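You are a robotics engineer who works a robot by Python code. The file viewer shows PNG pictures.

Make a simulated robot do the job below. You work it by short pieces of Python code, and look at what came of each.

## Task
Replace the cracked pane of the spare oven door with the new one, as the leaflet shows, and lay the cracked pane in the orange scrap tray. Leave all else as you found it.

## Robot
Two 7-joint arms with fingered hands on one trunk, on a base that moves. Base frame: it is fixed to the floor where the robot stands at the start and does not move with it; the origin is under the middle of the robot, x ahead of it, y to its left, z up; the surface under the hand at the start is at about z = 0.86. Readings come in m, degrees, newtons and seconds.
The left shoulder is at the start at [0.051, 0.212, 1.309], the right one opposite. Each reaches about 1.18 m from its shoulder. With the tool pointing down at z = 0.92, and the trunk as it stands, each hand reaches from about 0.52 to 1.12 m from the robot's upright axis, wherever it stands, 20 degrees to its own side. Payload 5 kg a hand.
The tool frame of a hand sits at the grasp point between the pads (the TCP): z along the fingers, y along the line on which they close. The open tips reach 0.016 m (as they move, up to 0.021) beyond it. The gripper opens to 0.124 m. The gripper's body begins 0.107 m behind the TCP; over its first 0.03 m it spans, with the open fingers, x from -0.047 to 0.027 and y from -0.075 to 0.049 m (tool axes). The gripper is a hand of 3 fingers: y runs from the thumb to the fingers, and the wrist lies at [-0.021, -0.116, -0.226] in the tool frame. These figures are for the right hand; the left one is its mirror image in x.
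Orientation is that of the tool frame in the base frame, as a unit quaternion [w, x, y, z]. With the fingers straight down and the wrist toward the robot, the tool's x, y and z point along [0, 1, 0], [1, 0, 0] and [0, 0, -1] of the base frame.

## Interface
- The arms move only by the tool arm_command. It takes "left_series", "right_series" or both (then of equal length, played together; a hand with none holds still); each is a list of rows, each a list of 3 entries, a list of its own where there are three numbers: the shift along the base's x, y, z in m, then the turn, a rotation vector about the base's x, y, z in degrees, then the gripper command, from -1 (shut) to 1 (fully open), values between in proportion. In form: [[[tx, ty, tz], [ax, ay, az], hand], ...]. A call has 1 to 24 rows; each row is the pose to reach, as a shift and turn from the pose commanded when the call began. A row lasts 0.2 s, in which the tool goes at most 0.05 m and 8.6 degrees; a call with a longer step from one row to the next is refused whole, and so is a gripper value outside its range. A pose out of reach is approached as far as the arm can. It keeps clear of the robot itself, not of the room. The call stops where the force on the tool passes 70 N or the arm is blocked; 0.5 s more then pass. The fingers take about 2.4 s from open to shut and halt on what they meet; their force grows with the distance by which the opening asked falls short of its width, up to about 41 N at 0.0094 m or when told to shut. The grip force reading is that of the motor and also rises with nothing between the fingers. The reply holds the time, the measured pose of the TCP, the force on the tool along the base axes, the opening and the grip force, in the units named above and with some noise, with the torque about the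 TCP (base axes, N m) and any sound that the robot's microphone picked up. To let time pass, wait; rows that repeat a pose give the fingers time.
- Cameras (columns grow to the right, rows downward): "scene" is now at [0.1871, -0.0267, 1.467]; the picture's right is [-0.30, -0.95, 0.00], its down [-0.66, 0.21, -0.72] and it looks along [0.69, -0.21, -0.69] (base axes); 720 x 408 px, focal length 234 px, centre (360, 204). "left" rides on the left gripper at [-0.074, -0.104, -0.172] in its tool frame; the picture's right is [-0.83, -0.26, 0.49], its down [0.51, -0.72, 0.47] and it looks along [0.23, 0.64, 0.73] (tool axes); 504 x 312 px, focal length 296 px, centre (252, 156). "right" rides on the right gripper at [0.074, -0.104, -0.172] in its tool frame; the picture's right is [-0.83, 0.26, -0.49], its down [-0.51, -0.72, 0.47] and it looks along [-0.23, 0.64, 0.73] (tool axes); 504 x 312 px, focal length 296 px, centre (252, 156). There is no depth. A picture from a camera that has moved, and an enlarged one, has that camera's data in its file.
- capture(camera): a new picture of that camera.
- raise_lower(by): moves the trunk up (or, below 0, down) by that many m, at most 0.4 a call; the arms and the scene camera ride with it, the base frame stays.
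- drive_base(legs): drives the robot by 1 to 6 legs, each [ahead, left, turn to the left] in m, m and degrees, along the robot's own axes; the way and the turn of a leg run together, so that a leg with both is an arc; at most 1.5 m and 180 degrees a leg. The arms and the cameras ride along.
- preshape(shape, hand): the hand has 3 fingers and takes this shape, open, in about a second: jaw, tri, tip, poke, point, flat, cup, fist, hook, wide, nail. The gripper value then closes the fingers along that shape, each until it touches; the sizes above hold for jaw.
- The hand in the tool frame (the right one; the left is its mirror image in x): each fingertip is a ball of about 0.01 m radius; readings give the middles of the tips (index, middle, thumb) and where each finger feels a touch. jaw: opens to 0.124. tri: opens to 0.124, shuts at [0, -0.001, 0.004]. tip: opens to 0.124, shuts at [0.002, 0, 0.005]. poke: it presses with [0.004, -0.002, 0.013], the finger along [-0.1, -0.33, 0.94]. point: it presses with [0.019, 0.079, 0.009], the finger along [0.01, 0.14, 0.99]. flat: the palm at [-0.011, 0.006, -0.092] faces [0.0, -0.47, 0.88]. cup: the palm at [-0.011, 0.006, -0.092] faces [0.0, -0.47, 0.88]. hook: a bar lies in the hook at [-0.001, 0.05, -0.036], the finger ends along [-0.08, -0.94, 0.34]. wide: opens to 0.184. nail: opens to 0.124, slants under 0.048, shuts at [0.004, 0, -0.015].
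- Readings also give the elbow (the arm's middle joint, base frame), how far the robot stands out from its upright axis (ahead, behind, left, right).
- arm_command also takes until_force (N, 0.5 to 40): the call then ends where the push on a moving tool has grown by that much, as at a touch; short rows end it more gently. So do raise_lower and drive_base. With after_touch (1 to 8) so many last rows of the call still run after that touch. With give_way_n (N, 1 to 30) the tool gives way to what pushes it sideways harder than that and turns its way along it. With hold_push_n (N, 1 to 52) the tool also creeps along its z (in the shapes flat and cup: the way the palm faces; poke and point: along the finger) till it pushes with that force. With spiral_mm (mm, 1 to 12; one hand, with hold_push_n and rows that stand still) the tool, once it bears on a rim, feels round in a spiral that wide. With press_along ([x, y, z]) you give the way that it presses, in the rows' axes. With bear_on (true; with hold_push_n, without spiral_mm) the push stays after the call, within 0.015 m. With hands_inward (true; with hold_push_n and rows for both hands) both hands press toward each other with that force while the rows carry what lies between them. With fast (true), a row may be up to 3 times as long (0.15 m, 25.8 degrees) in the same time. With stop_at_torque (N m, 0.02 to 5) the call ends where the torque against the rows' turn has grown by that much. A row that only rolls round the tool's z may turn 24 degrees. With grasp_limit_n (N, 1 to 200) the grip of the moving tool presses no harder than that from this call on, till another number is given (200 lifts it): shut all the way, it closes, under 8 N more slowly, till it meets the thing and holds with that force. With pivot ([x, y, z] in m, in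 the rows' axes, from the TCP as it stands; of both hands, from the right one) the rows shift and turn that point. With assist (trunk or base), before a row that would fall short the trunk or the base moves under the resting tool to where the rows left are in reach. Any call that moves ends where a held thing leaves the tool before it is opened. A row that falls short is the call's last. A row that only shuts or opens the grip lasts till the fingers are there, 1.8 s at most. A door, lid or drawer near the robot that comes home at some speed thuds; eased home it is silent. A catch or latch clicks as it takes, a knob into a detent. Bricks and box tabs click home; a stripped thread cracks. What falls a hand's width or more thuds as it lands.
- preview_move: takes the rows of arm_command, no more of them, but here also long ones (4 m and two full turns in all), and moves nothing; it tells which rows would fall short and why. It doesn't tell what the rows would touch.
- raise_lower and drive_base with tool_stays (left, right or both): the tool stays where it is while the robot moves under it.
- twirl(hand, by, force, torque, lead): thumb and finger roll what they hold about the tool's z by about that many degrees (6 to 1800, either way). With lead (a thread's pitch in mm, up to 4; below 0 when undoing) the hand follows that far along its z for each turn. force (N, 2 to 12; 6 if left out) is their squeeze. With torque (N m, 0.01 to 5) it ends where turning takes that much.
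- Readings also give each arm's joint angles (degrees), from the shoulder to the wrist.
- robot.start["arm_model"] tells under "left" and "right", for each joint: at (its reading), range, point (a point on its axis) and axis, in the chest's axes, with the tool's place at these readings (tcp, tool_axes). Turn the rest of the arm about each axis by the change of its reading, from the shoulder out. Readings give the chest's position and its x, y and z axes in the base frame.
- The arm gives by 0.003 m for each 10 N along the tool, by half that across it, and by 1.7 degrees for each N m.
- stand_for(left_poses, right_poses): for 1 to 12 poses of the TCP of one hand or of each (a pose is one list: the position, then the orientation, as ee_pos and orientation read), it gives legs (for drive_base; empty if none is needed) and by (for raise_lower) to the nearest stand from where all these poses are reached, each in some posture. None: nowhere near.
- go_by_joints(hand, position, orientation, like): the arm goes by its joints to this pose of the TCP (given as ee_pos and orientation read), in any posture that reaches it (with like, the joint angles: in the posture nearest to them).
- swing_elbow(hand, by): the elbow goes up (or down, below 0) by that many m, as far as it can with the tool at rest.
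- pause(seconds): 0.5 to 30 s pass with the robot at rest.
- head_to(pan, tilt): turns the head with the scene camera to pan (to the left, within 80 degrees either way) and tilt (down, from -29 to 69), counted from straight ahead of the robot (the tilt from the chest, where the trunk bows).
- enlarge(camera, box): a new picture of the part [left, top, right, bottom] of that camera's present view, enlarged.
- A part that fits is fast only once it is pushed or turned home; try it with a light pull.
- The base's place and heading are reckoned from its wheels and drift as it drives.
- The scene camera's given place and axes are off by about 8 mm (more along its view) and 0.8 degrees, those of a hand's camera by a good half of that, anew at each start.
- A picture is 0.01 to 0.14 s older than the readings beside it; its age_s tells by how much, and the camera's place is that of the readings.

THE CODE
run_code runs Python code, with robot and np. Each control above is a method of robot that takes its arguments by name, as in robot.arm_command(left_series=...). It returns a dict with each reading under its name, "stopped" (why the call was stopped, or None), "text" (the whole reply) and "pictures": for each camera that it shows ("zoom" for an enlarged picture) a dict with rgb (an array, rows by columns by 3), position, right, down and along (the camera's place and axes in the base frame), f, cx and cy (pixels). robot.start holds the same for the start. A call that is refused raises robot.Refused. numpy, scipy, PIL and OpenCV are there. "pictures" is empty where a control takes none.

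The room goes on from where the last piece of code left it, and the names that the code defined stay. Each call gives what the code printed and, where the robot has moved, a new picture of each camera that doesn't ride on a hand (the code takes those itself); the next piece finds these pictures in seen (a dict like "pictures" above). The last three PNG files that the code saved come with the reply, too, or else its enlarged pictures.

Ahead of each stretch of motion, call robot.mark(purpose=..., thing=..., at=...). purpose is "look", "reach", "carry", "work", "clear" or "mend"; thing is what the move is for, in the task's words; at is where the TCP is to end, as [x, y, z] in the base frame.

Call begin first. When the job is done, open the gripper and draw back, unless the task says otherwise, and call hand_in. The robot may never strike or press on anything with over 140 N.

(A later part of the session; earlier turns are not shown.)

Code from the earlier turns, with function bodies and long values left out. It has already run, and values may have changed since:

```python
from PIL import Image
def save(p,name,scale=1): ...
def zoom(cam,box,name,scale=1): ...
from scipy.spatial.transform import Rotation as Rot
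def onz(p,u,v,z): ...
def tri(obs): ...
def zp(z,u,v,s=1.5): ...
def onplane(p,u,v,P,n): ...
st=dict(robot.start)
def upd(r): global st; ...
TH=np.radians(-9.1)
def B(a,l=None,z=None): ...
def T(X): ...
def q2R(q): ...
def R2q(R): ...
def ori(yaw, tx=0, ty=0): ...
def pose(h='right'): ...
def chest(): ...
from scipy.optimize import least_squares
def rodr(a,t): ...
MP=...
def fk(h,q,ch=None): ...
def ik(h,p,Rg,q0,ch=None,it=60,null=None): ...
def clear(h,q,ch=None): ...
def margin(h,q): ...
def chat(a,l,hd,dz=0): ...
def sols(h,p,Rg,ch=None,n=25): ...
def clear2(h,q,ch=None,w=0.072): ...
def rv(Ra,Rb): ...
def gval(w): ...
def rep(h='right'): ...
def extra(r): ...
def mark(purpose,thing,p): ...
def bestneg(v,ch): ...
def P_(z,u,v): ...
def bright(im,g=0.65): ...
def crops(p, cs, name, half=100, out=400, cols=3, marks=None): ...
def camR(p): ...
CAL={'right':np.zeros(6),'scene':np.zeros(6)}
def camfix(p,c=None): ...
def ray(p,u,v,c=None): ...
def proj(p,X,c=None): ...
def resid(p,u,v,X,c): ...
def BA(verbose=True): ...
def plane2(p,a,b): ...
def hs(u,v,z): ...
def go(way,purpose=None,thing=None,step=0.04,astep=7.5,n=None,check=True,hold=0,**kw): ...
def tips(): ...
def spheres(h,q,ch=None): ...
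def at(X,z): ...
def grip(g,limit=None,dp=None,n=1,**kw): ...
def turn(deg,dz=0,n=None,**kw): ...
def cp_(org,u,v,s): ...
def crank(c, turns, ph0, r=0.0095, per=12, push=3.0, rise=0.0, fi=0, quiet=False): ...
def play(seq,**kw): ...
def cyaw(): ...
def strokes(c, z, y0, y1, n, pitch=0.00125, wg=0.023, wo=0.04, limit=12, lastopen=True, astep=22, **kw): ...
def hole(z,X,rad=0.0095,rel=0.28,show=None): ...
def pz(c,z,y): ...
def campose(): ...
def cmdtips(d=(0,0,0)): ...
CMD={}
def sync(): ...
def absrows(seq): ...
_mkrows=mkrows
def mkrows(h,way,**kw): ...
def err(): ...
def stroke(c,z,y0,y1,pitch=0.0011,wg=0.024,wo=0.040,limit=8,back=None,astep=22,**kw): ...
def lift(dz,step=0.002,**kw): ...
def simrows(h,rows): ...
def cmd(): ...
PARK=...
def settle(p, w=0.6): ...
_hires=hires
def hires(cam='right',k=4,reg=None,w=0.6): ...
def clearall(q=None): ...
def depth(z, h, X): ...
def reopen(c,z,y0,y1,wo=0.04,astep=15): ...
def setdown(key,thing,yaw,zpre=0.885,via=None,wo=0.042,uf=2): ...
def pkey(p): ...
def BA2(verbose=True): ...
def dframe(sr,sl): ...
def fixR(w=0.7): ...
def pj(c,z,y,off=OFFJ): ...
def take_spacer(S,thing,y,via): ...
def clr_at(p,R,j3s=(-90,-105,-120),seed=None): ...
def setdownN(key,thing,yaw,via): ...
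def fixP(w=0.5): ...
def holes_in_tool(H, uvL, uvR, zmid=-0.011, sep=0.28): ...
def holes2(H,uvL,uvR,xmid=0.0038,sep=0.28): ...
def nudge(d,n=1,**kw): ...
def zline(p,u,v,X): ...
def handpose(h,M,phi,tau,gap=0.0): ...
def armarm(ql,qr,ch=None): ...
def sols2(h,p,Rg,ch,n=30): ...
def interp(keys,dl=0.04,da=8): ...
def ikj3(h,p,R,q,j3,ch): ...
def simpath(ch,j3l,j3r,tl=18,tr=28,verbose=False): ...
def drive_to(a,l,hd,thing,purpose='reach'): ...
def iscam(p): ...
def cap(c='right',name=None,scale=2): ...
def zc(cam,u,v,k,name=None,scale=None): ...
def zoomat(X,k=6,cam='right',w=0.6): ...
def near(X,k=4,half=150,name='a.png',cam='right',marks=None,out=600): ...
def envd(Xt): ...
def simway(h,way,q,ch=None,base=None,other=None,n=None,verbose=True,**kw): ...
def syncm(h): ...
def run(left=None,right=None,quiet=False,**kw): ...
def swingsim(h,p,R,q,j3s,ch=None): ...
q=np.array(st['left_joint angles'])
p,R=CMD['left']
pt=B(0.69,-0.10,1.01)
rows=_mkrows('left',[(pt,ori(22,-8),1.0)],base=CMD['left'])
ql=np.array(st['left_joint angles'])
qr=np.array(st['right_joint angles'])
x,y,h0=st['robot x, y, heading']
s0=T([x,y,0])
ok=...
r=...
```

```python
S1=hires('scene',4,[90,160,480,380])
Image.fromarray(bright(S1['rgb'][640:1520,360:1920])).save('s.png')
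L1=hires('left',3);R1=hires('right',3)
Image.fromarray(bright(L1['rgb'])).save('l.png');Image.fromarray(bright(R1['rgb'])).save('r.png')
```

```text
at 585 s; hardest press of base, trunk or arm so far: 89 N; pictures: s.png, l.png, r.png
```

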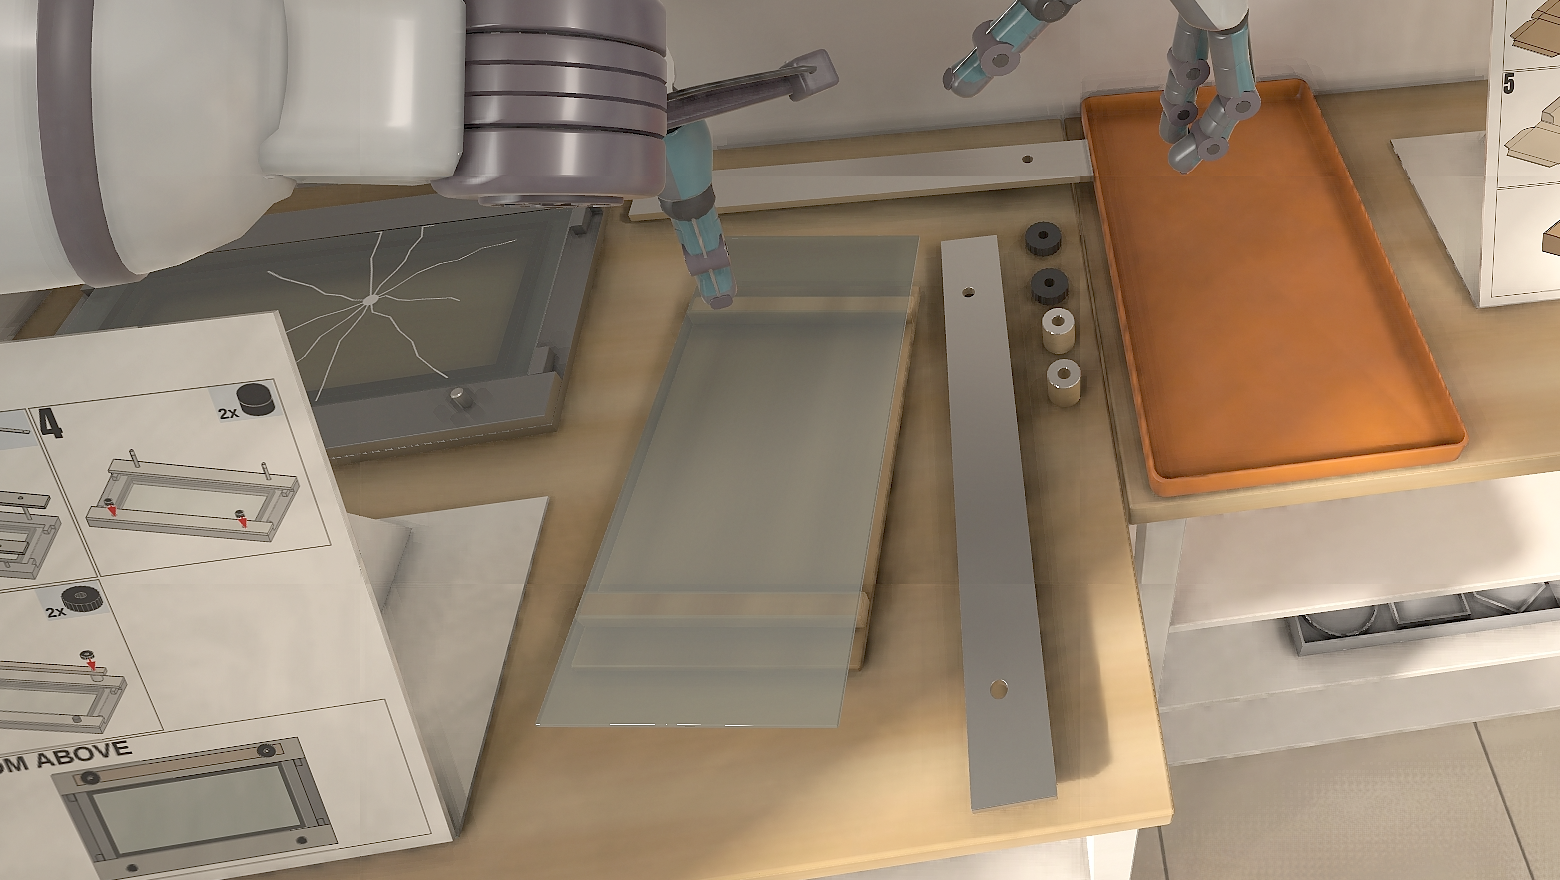

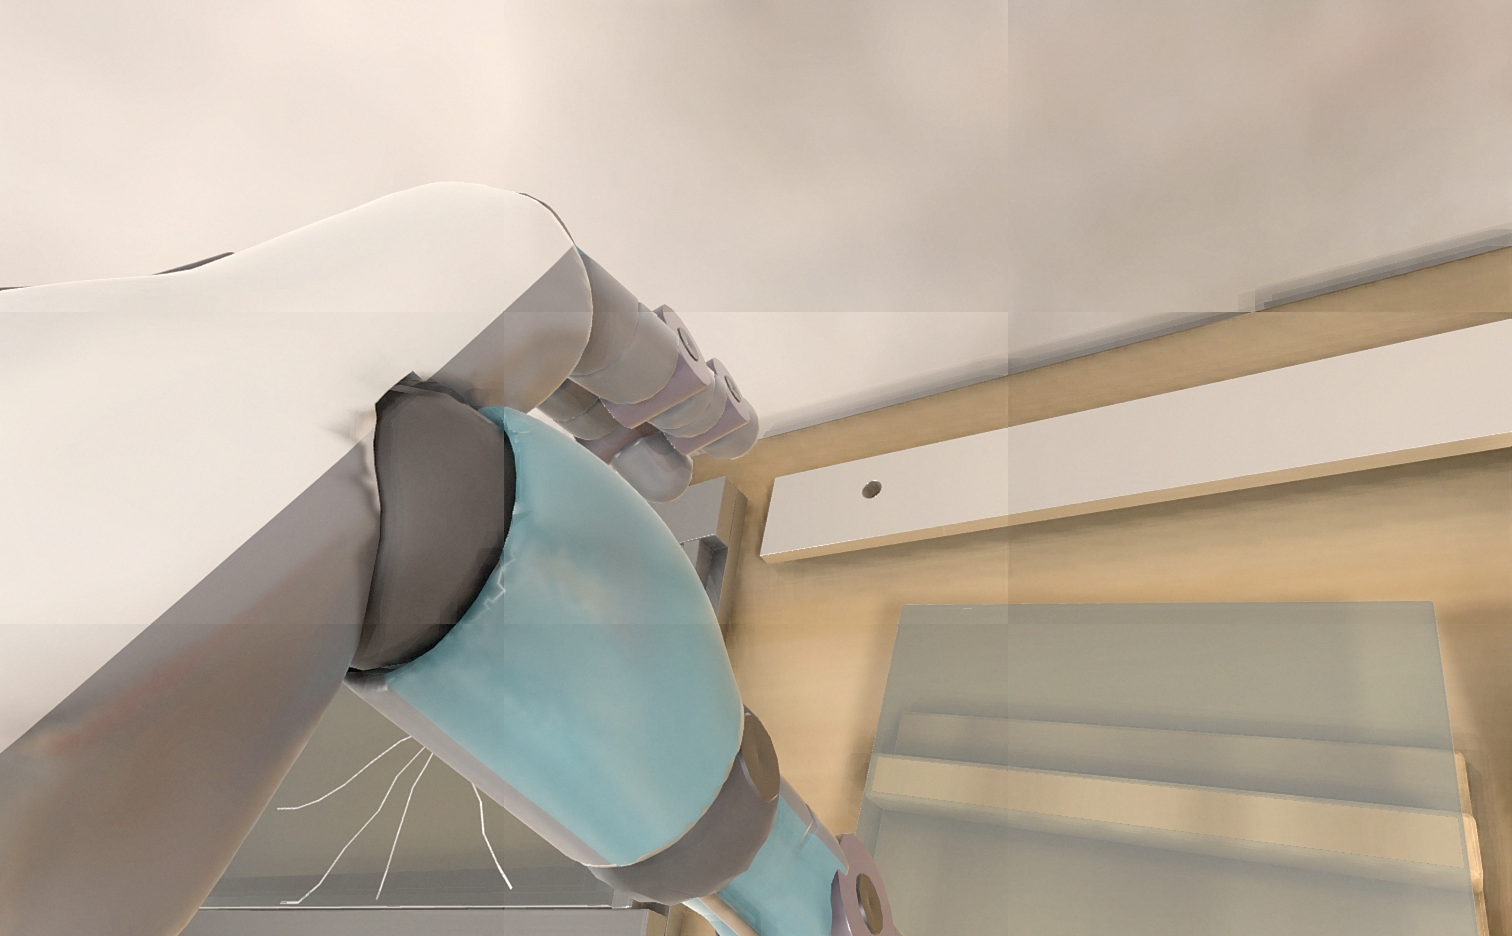

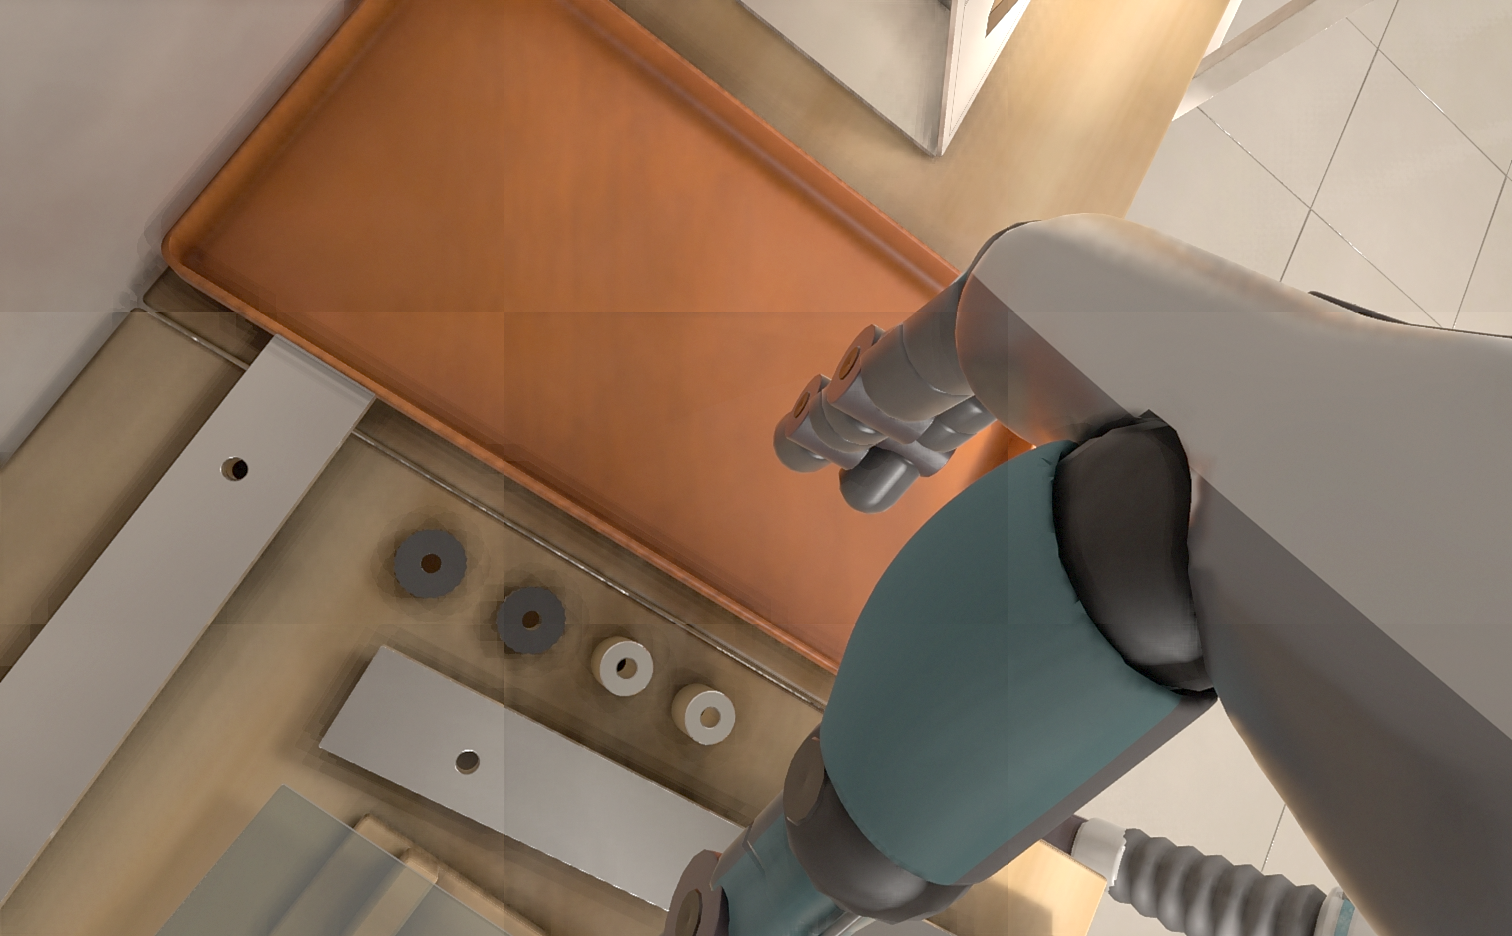

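```python
def s1(u,v): return (S1,u+360,v+640)
pts={'nutR':[s1(1043,235),(R1,431,563)],'nutL':[s1(1049,283),(R1,531,620)],'spR':[s1(1057,321),(R1,626,668)],'spL':[s1(1064,373),(R1,710,716)],
'BR':[s1(919,236),(R1,285,786)],'BR_l':[s1(919,236),(L1,1433,602)],'nsFar':[s1(968,292),(R1,467,761)],'fsR':[s1(1027,159),(R1,234,468)],'ns c1':[s1(941,241),(R1,319,746)],'ns c2':[s1(997,236),(R1,383,646)],'trayFL':[s1(1081,99),(R1,157,252)]}
for k,o in pts.items():
    X,e=tri(o);print(k,T(X).round(4),np.round(e,4))
for k,(u,v,z) in {'FL':(536,724,0.886),'FR':(838,727,0.886),'BR':(919,236,0.886),'CR':(458,394,0.900),'crack':(371,300,0.8843),'frameNR':(559,370,0.8857),'tFL':(1081,99,0.88),'tFR':(1306,78,0.88),'tNR':(1472,442,0.88),'tNL':(1150,481,0.88),'nsNear':(999,689,0.877)}.items():
    print(k,T(onz(*s1(u,v),z)).round(4))
print('L BL',T(onz(L1,904,605,0.886)),'BR',T(onz(L1,1433,602,0.886)),'fsL',T(onz(L1,871,489,0.878)))
print({k:T(v).round(4) if hasattr(v,'shape') else v for k,v in PARK.items()})
```

```text
nutR [ 0.9534 -0.3291  0.8703] [0.0001 0.0001]
nutL [ 0.9034 -0.327   0.8694] [0.0001 0.0001]
spR [ 0.8572 -0.3273  0.8814] [0.0004 0.0004]
spL [ 0.8115 -0.3255  0.8813] [0.0003 0.0003]
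BR [ 0.9568 -0.229   0.8847] [0.0001 0.0001]
BR_l [ 0.9481 -0.2318  0.8959] [0.0021 0.0021]
nsFar [ 0.8986 -0.2636  0.8777] [0.0003 0.0003]
fsR [ 1.0386 -0.3268  0.8771] [0.0001 0.0001]
ns c1 [ 0.9537 -0.2459  0.8788] [0.0001 0.0001]
ns c2 [ 0.9525 -0.2909  0.8775] [0.0003 0.0003]
trayFL [ 1.1057 -0.3868  0.8817] [0.0005 0.0005]
FL [ 0.6369 -0.0092  0.886 ]
FR [ 0.6083 -0.171   0.886 ]
BR [ 0.9556 -0.2292  0.886 ]
CR [0.8524 0.0857 0.9   ]
crack [0.9632 0.1871 0.8843]
frameNR [0.8718 0.0297 0.8857]
tFL [ 1.1076 -0.3865  0.88  ]
tFR [ 1.1008 -0.6047  0.88  ]
tNR [ 0.7128 -0.5867  0.88  ]
tNL [ 0.7216 -0.3681  0.88  ]
nsNear [ 0.6154 -0.2583  0.877 ]
L BL [ 0.982  -0.0735  0.886 ] BR [ 0.9545 -0.2348  0.886 ] fsL [ 1.0492 -0.0517  0.878 ]
{'nutR': array([ 0.955, -0.325,  0.   ]), 'nutL': array([ 0.905, -0.325,  0.   ]), 'spR': array([ 0.855, -0.325,  0.   ]), 'spL': array([ 0.808, -0.322,  0.   ]), 'capR': array([ 0.8416, -0.265 ,  0.8735]), 'capL': array([ 0.661 , -0.2607,  0.8735]), 'handle': array([ 1.045 , -0.1849,  0.8722]), 'near': array([ 0.757 , -0.2638,  0.    ])}
at 585 s; hardest press of base, trunk or arm so far: 89 N; pictures: none, as the robot has not moved
```

```python
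def sim2(rl,rr,verbose=False):
    ql=np.array(st['left_joint angles']);qr=np.array(st['right_joint angles']);rec=[]
    n=len(rl or rr)
    for i in range(n):
        el=er=0
        if rl: t,a,g=rl[i];ql,el=ik('left',CMD['left'][0]+np.array(t),Rot.from_rotvec(np.radians(a)).as_matrix()@CMD['left'][1],ql)
        if rr: t,a,g=rr[i];qr,er=ik('right',CMD['right'][0]+np.array(t),Rot.from_rotvec(np.radians(a)).as_matrix()@CMD['right'][1],qr)
        rec.append((clear('left',ql),clear('right',qr),armarm(ql,qr),round(margin('left',ql)),round(margin('right',qr)),round(float(max(el,er)),3),ql.round().tolist(),qr.round().tolist()))
    if verbose:
        for r_ in rec[::3]+[rec[-1]]: print(r_)
    return [min(r_[k] for r_ in rec) for k in range(5)]+[max(r_[5] for r_ in rec)]
def rows2(wl,wr,step=0.04,astep=7.5,n=None):
    if n is None: n=max(len(_mkrows('left',wl,base=CMD['left'],step=step,astep=astep)),len(_mkrows('right',wr,base=CMD['right'],step=step,astep=astep)))
    return _mkrows('left',wl,base=CMD['left'],n=n),_mkrows('right',wr,base=CMD['right'],n=n)
TL,TR=20,30
Md=B(0.9592-0.004,0.2295-0.003,0.885)
up=lambda z:np.array([0,0,z])
pl,Rl=handpose('left',Md+up(0.055),90.4,TL,0.004);pr,Rr=handpose('right',Md+up(0.055),90.4,TR,0.004)
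print(T(pl),T(pr))
wl=[(B(0.945,0.02,1.02),ori(50,2),1.0),(B(0.955,0.22,1.0),ori(80,15),1.0),(pl,Rl,1.0)]
wr=[(B(0.92,-0.2,1.03),ori(-89.6,28),1.0),(B(0.955,0.02,0.995),Rr,1.0),(pr,Rr,1.0)]
rl,rr=rows2(wl,wr,step=0.035,astep=6);print(len(rl))
print(sim2(rl,rr,True))
print(robot.preview_move(left_series=rl,right_series=rr)['text'])
```

```text
[0.9573 0.3492 0.9687] [0.9598 0.098  0.9799]
16
((0.091, 'fore', 'leaf'), (0.081, 'fore', 'shelf'), (0.108, 'cam', 'hand'), 23, 13, 0.0, [128.0, 36.0, -122.0, 121.0, 46.0, -76.0, 113.0], [111.0, 48.0, -87.0, 116.0, -91.0, 102.0, -13.0])
((0.098, 'fore', 'leaf'), (0.088, 'fore', 'shelf'), (0.065, 'cam', 'hand'), 27, 15, 0.0, [128.0, 38.0, -120.0, 112.0, 58.0, -79.0, 114.0], [109.0, 38.0, -88.0, 108.0, -93.0, 100.0, -11.0])
((0.102, 'fore', 'leaf'), (0.096, 'cam', 'wall'), (0.063, 'cam', 'cam'), 27, 17, 0.0, [127.0, 42.0, -120.0, 104.0, 67.0, -80.0, 114.0], [107.0, 27.0, -89.0, 98.0, -94.0, 98.0, -10.0])
((0.078, 'upper', 'lwall'), (0.084, 'cam', 'wall'), (0.089, 'wrist', 'wrist'), 28, 18, 0.0, [126.0, 48.0, -119.0, 95.0, 75.0, -80.0, 113.0], [107.0, 17.0, -90.0, 87.0, -95.0, 97.0, -11.0])
((0.061, 'upper', 'lwall'), (0.073, 'cam', 'wall'), (0.109, 'wrist', 'wrist'), 28, 20, 0.0, [124.0, 51.0, -119.0, 84.0, 80.0, -78.0, 109.0], [106.0, 5.0, -90.0, 73.0, -96.0, 95.0, -13.0])
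((0.037, 'hand', 'lwall'), (0.071, 'cam', 'wall'), (0.122, 'wrist', 'wrist'), 29, 18, 0.0, [121.0, 53.0, -118.0, 73.0, 85.0, -76.0, 103.0], [105.0, -5.0, -90.0, 59.0, -97.0, 94.0, -17.0])
((0.037, 'hand', 'lwall'), (0.071, 'cam', 'wall'), (0.122, 'wrist', 'wrist'), 29, 18, 0.0, [121.0, 53.0, -118.0, 73.0, 85.0, -76.0, 103.0], [105.0, -5.0, -90.0, 59.0, -97.0, 94.0, -17.0])
[(0.037, 'hand', 'lwall'), (0.071, 'cam', 'wall'), (0.059, 'cam', 'cam'), 23, 13, 0.0]
every row is in reach
left fingertips at the last pose, as now bent (base frame): [[1.02, 0.256, 0.942], [0.995, 0.261, 0.94], [0.991, 0.125, 0.993]]
right fingertips at the last pose, as now bent (base frame): [[0.963, -0.115, 0.941], [0.938, -0.112, 0.94], [0.972, 0.008, 1.015]]
at 585 s; hardest press of base, trunk or arm so far: 89 N; pictures: scene
```

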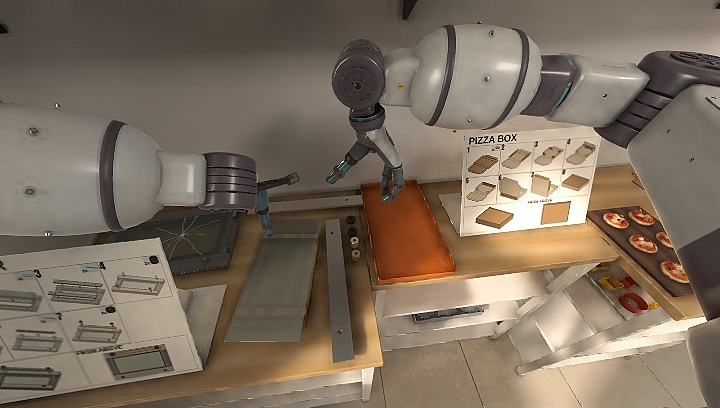

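```python
def split(rows,k):
    t0_=np.array(rows[k-1][0]);Rr=Rot.from_rotvec(np.radians(rows[k-1][1]))
    return rows[:k],[[[float(x) for x in np.array(t)-t0_],[float(x) for x in np.degrees((Rot.from_rotvec(np.radians(a))*Rr.inv()).as_rotvec())],g] for t,a,g in rows[k:]]
la,lb=split(rl,11);ra,rb=split(rr,11)
mark('reach','cracked pane',pr)
r=run(left=la,right=ra)
print(T(st['left_elbow']),T(st['right_elbow']),armarm(st['left_joint angles'],st['right_joint angles']))
print(sim2(lb,rb,True))
L2=hires('left',3);R2=hires('right',3)
Image.fromarray(bright(L2['rgb'])).save('l.png');Image.fromarray(bright(R2['rgb'])).save('r.png')
```

```text
left t 587.9 T [0.9537 0.2083 1.0021] yaw 77.71 z [-0.048 -0.235 -0.971] F [0.9 0.5 0.9] M [ 0.01 -0.03 -0.01] w 0.122 gf 0.1 q [125.4, 49.4, -118.2, 91.0, 77.1, -80.4, 111.5] clr (0.07, 'upper', 'lwall') stop None
right t 587.9 T [ 0.9445 -0.0372  1.0032] yaw -89.68 z [-0.004  0.491 -0.871] F [-0.2 -0.6 -0.1] M [-0.    0.02 -0.04] w 0.1238 gf 0.1 q [106.2, 12.5, -89.2, 82.5, -95.8, 96.7, -11.1] clr (0.079, 'cam', 'wall') stop None
  extra {"left joints allow a turn about the tool's z of": [240.0, -100.0]}
[0.5301 0.3263 1.37  ] [ 0.809  -0.4729  1.2667] (0.095, 'wrist', 'wrist')
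((0.065, 'upper', 'lwall'), (0.077, 'cam', 'wall'), (0.103, 'wrist', 'wrist'), 29, 19, 0.0, [125.0, 50.0, -118.0, 88.0, 79.0, -80.0, 110.0], [106.0, 9.0, -89.0, 79.0, -96.0, 96.0, -12.0])
((0.054, 'upper', 'lwall'), (0.071, 'cam', 'wall'), (0.12, 'wrist', 'wrist'), 29, 20, 0.0, [121.0, 53.0, -118.0, 76.0, 83.0, -77.0, 104.0], [105.0, -3.0, -90.0, 63.0, -97.0, 95.0, -16.0])
((0.037, 'hand', 'lwall'), (0.071, 'cam', 'wall'), (0.122, 'wrist', 'wrist'), 30, 18, 0.0, [121.0, 53.0, -117.0, 74.0, 84.0, -76.0, 103.0], [105.0, -5.0, -90.0, 59.0, -97.0, 94.0, -16.0])
[(0.037, 'hand', 'lwall'), (0.071, 'cam', 'wall'), (0.103, 'wrist', 'wrist'), 29, 18, 0.0]
at 588 s; hardest press of base, trunk or arm so far: 89 N; pictures: scene, l.png, r.png
```

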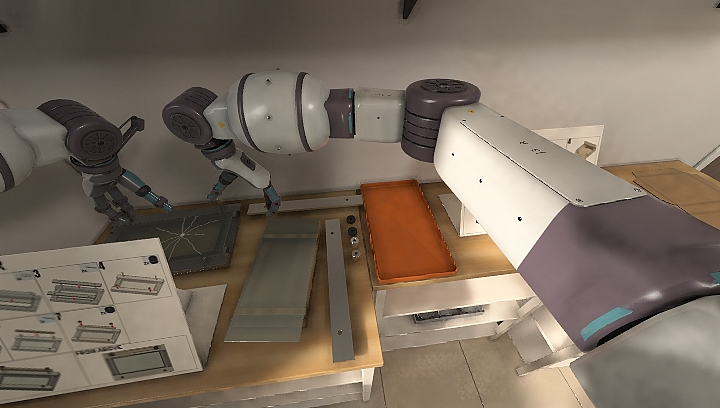

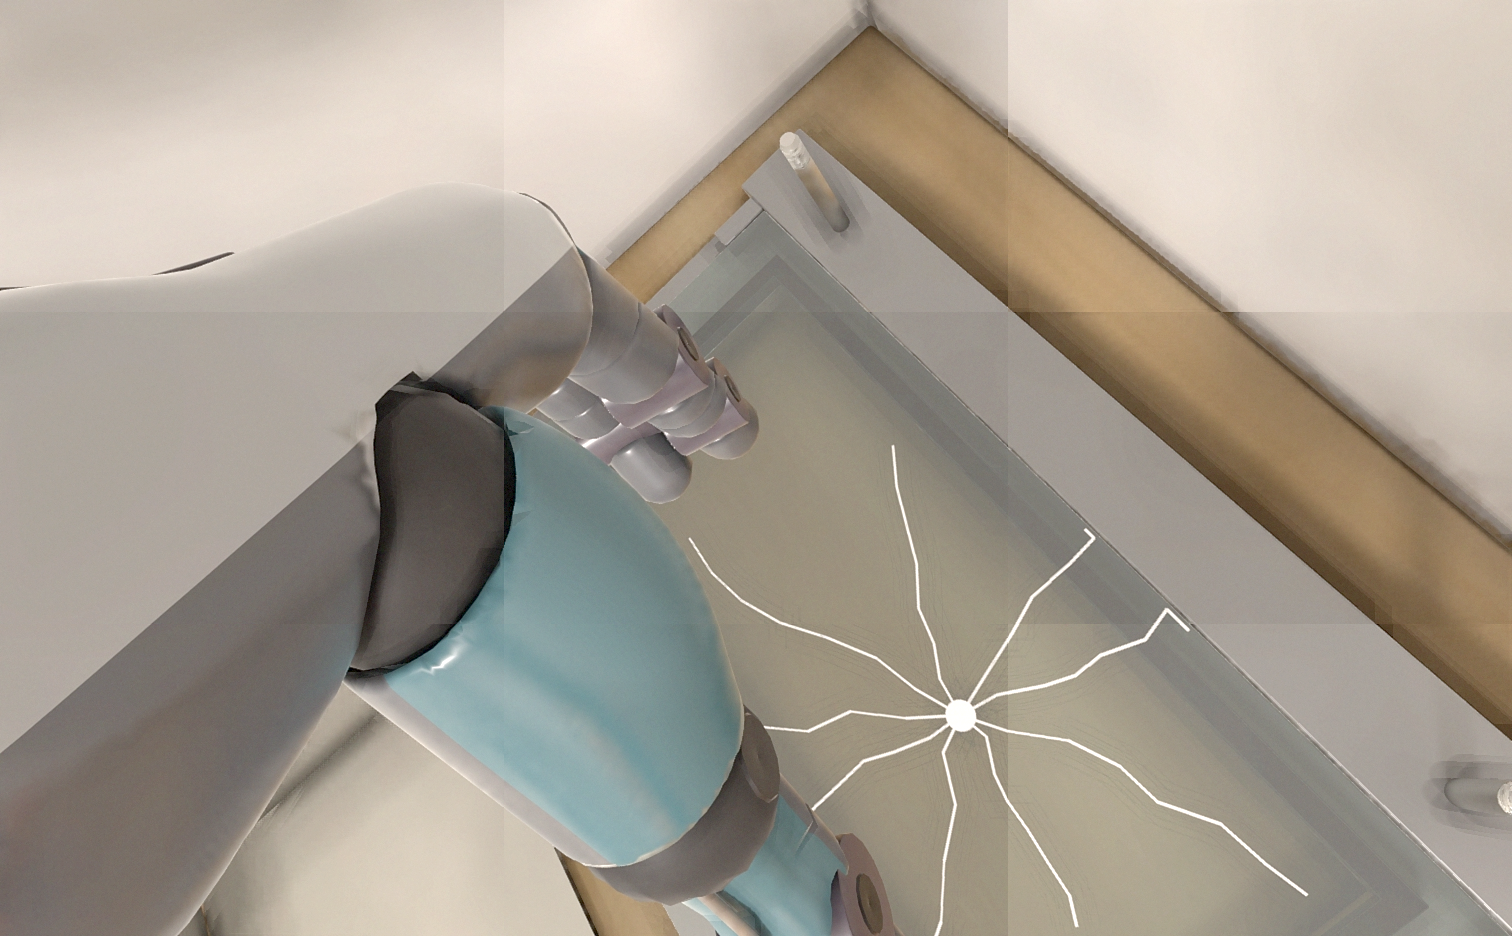

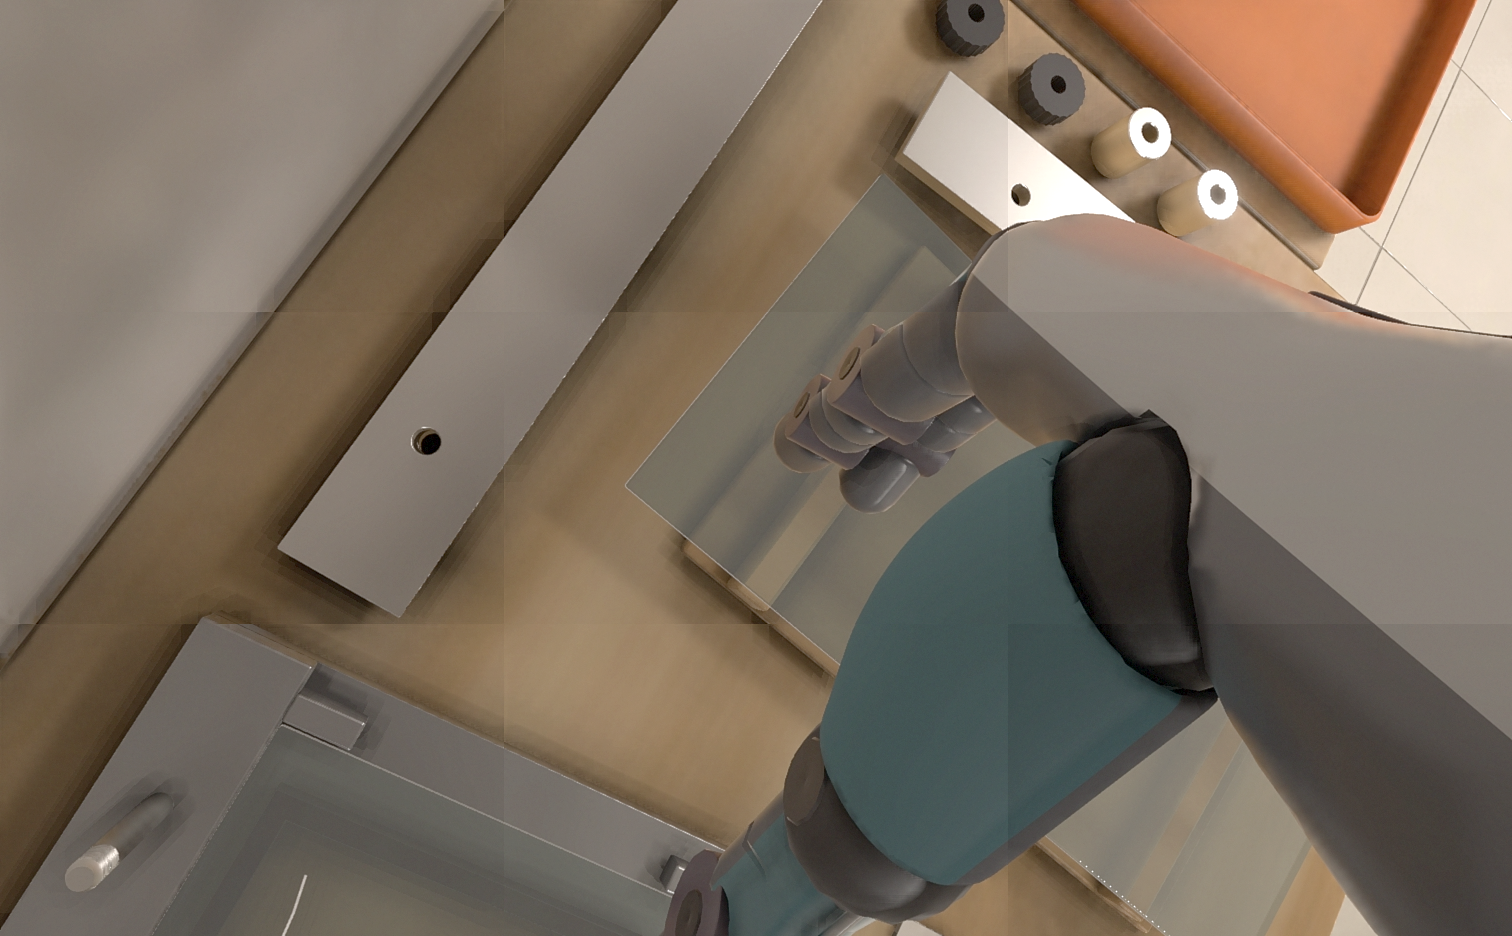

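```python
S2=hires('scene',4,[90,160,480,380])
Image.fromarray(bright(S2['rgb'][640:1520,360:1920])).save('s.png')
crops(S2,[proj(S2,B(*x)) for x in [(1.056,0.369,0.92),(1.056,0.089,0.92),(0.963,0.187,0.884),(0.855,0.087,0.89),(1.04,0.05,0.884),(0.87,0.05,0.884)]],'a.png',half=70,out=500)
```

```text
a.png origins [(429, 780), (806, 737), (659, 870), (753, 969), (869, 775), (818, 948)] scale 3.5714285714285716
at 588 s; hardest press of base, trunk or arm so far: 89 N; pictures: s.png, a.png
```

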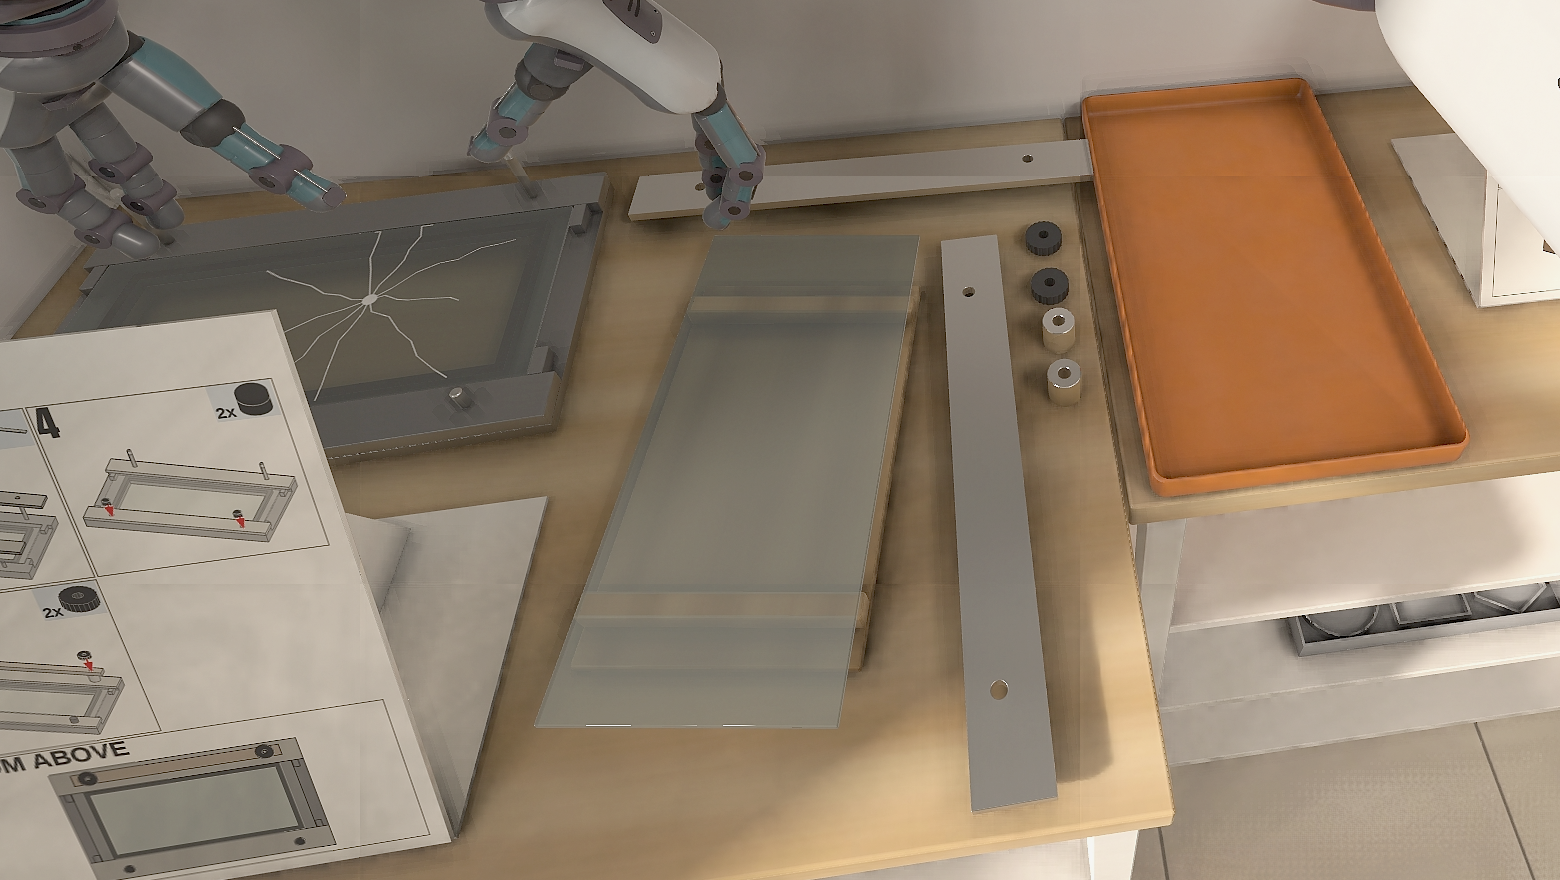

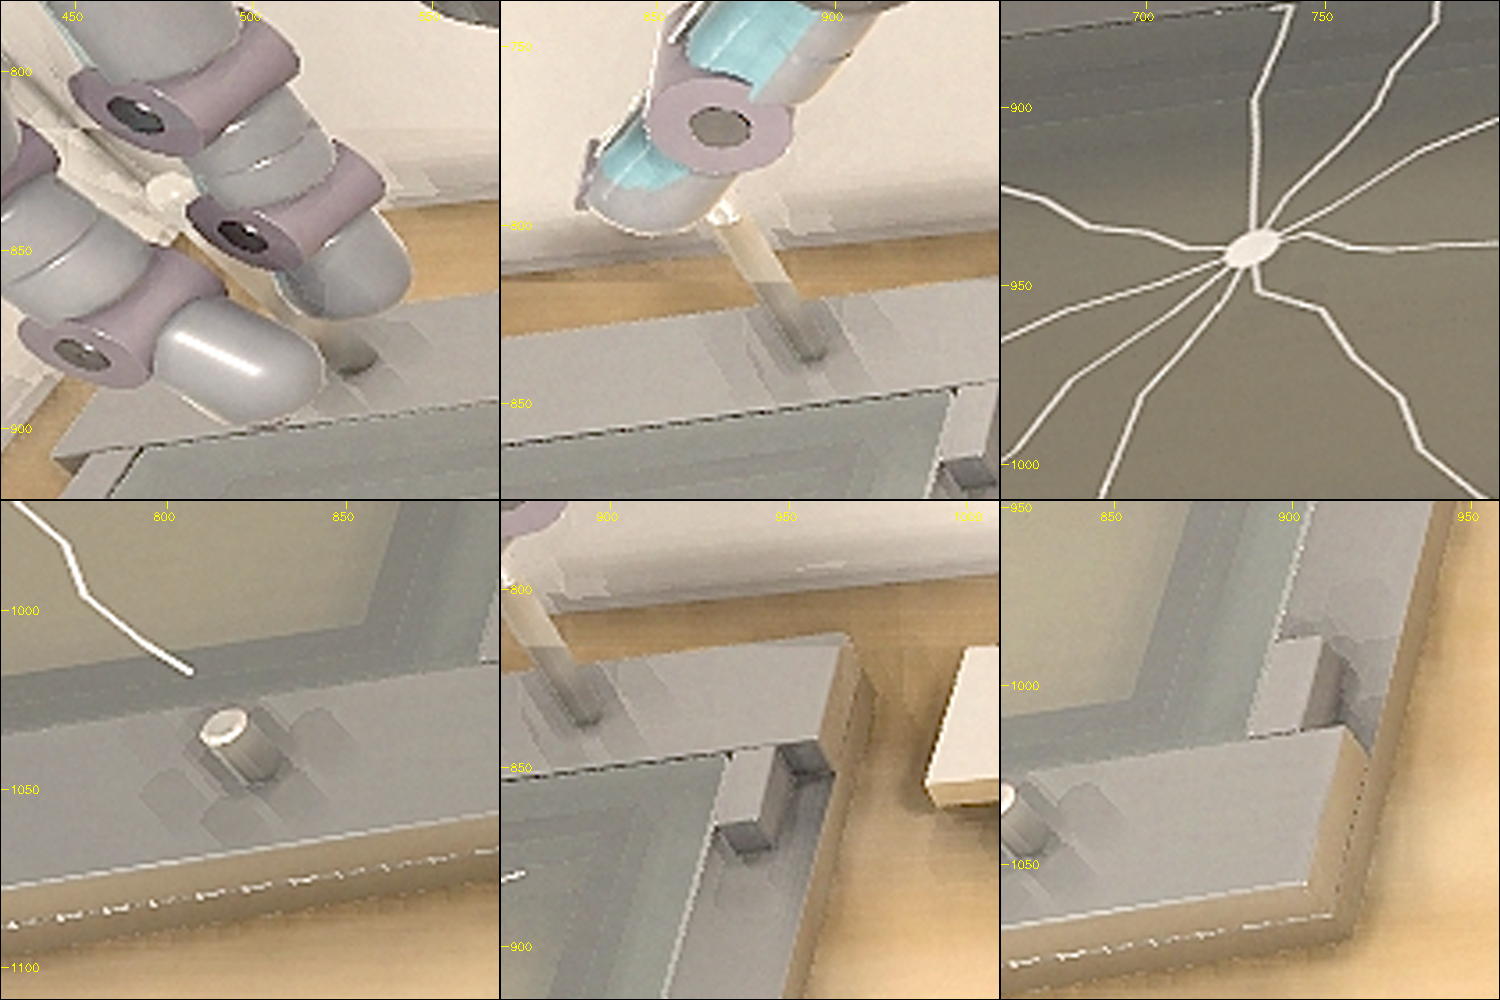

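```python
print('SR R2',T(onz(R2,81,874,0.9438)),'paneFR',T(onz(R2,283,725,0.8843)),T(onz(S2,932.6,846.4,0.8843)),T(tri([(R2,283,725),(S2,932.6,846.4)])[0]))
print('rail',T(tri([(R2,313,667),(S2,958.6,841.6)])[0]),T(tri([(R2,203,618),(S2,965,815.6)])[0]))
print('crack end',T(tri([(R2,305,876),(S2,876,880)])[0]))
print('SL',T(onz(S2,476,832.9,0.9438)),'CR',T(onz(S2,815.7,1031.7,0.900)),'paneFL',T(onz(S2,469,905.7,0.8843)))
BL=tri([(R2,625,486),(S2,712+360,236+640)]);BR=tri([(R2,882,175),(S2,919+360,236+640),(R1,285,786)]);fsL=tri([(R2,426,441),(S2,701+360,187+640)])
print('BL',T(BL[0]),BL[1],'BR',T(BR[0]),BR[1],'fsL',T(fsL[0]),fsL[1])
t,R=R2['tool'];print([proj(R2,t+R@np.array(f)).round() for f in st['right_fingertips']])
t,R=L2['tool'];print([proj(L2,t+R@np.array(f)).round() for f in st['left_fingertips']])
obsL=[(L2,789,142,onz(S2,476,832.9,0.9438)),(L2,960,715,onz(S2,729.6,939.4,0.8848)),(L2,893,446,onz(S2,627,911,0.8848)),(L2,1307,895,onz(S2,876,880,0.8848)),(L2,762,210,onz(S2,469,905.7,0.8843)),
      (L1,904,605,BL[0]),(L1,1433,602,BR[0]),(L1,871,489,fsL[0])]
def fL(c): return np.r_[np.concatenate([(proj(p,X,c)-[u,v])/3 for p,u,v,X in obsL]),c[:3]/0.005,c[3:]/0.009]
sol=least_squares(fL,np.zeros(6));print(sol.x.round(4),(sol.fun[:-6]*3).round(1));print((fL(np.zeros(6))[:-6]*3).round(1))
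t,R=L2['tool'];print([proj(L2,t+R@np.array(f),sol.x).round() for f in st['left_fingertips']])
```

```text
SR R2 [1.0594 0.0868 0.9438] paneFR [1.0407 0.052  0.8843] [1.0392 0.0546 0.8843] [1.0404 0.0537 0.8833]
rail [1.042  0.0334 0.8837] [1.0789 0.036  0.879 ]
crack end [1.01   0.0922 0.8822]
SL [1.0512 0.3672 0.9438] CR [0.8546 0.0868 0.9   ] paneFL [1.0347 0.4039 0.8843]
BL [ 0.9828 -0.0676  0.8882] [0.002359049480997334, 0.002359049480997243] BR [ 0.9558 -0.2302  0.8876] [0.0015786500859357477, 0.001730729094053914, 0.0010540674295894897] fsL [ 1.0499 -0.0481  0.8797] [0.0016539905152133222, 0.0016539905152134124]
[array([804., 442.]), array([871., 482.]), array([688., 991.])]
[array([2297., 3063.]), array([2526., 2980.]), array([1475., 2085.])]
[-0.007   0.0008  0.0006 -0.0018  0.0044 -0.0043] [-1.4  3.5  0.5  2.9  0.5  1.1  0.3  6.2  2.4  0.1 -2.7 -5.  -2.1 -5.9  3.  -4.5]
[-18.3   8.  -15.5   5.9 -14.4   4.3 -18.6   8.9 -10.6   4.  -16.3  -2.1 -21.5  -4.2  -8.7  -1.6]
[array([2337., 3043.]), array([2566., 2959.]), array([1533., 2077.])]
at 588 s; hardest press of base, trunk or arm so far: 89 N; pictures: none, as the robot has not moved
```

```python
CAL['left']=sol.x.copy()
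_hires0=_hires
def _hires(cam='right',k=4,reg=None):
    p=_hires0(cam,k,reg)
    if cam=='left': p['tool']=pose('left')
    return p
Md=B(0.9555,0.2275,0.885);PH=90.7
pl,Rl=handpose('left',Md+up(0.03),PH,TL,0.004);pr,Rr=handpose('right',Md+up(0.03),PH,TR,0.004)
wl=[(pl+up(0.035)+B(0,-0.04,0),ori(87,18),1.0),(pl,Rl,1.0)];wr=[(pr+up(0.03)+B(0,-0.04,0),Rr,1.0),(pr,Rr,1.0)]
rl,rr=rows2(wl,wr,step=0.028,astep=6);print(len(rl),sim2(rl,rr))
mark('reach','cracked pane',pr)
r=run(left=rl,right=rr)
def balls(h):
    p,R=pose(h);return [p+R@np.array(f) for f in st[h+'_fingertips']]
for h in('left','right'): print(h,[T(x).round(4) for x in balls(h)])
L3=hires('left',3);R3=hires('right',3)
Image.fromarray(bright(L3['rgb'])).save('l.png');Image.fromarray(bright(R3['rgb'])).save('r.png')
```

```text
7 [(0.036, 'hand', 'lwall'), (0.069, 'cam', 'wall'), (0.099, 'wrist', 'wrist'), 29, 18, 0.0]
left t 590.5 T [0.958  0.3519 0.9459] yaw 90.86 z [ 0.002 -0.344 -0.939] F [ 0.7 -0.6 -0.2] M [-0.02  0.02  0.  ] w 0.122 gf 0.0 q [117.1, 52.1, -116.5, 71.9, 83.7, -74.9, 103.4] clr (0.037, 'hand', 'lwall') stop None
right t 590.5 T [0.9596 0.0988 0.9552] yaw -89.27 z [-0.002  0.5   -0.866] F [-0.   0.2 -0.1] M [0.03 0.   0.  ] w 0.1238 gf 0.0 q [102.7, -5.7, -91.3, 57.9, -98.2, 92.3, -17.4] clr (0.072, 'cam', 'wall') stop None
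  extra {"left joints allow a turn about the tool's z of": [160.0, -70.0]}
left [array([0.9663, 0.4175, 0.9171]), array([0.941 , 0.4175, 0.9167]), array([0.959 , 0.2838, 0.9691])]
right [array([0.969 , 0.0398, 0.9165]), array([0.9442, 0.0389, 0.9147]), array([0.958 , 0.1625, 0.9895])]
at 590 s; hardest press of base, trunk or arm so far: 89 N; pictures: scene, l.png, r.png
```

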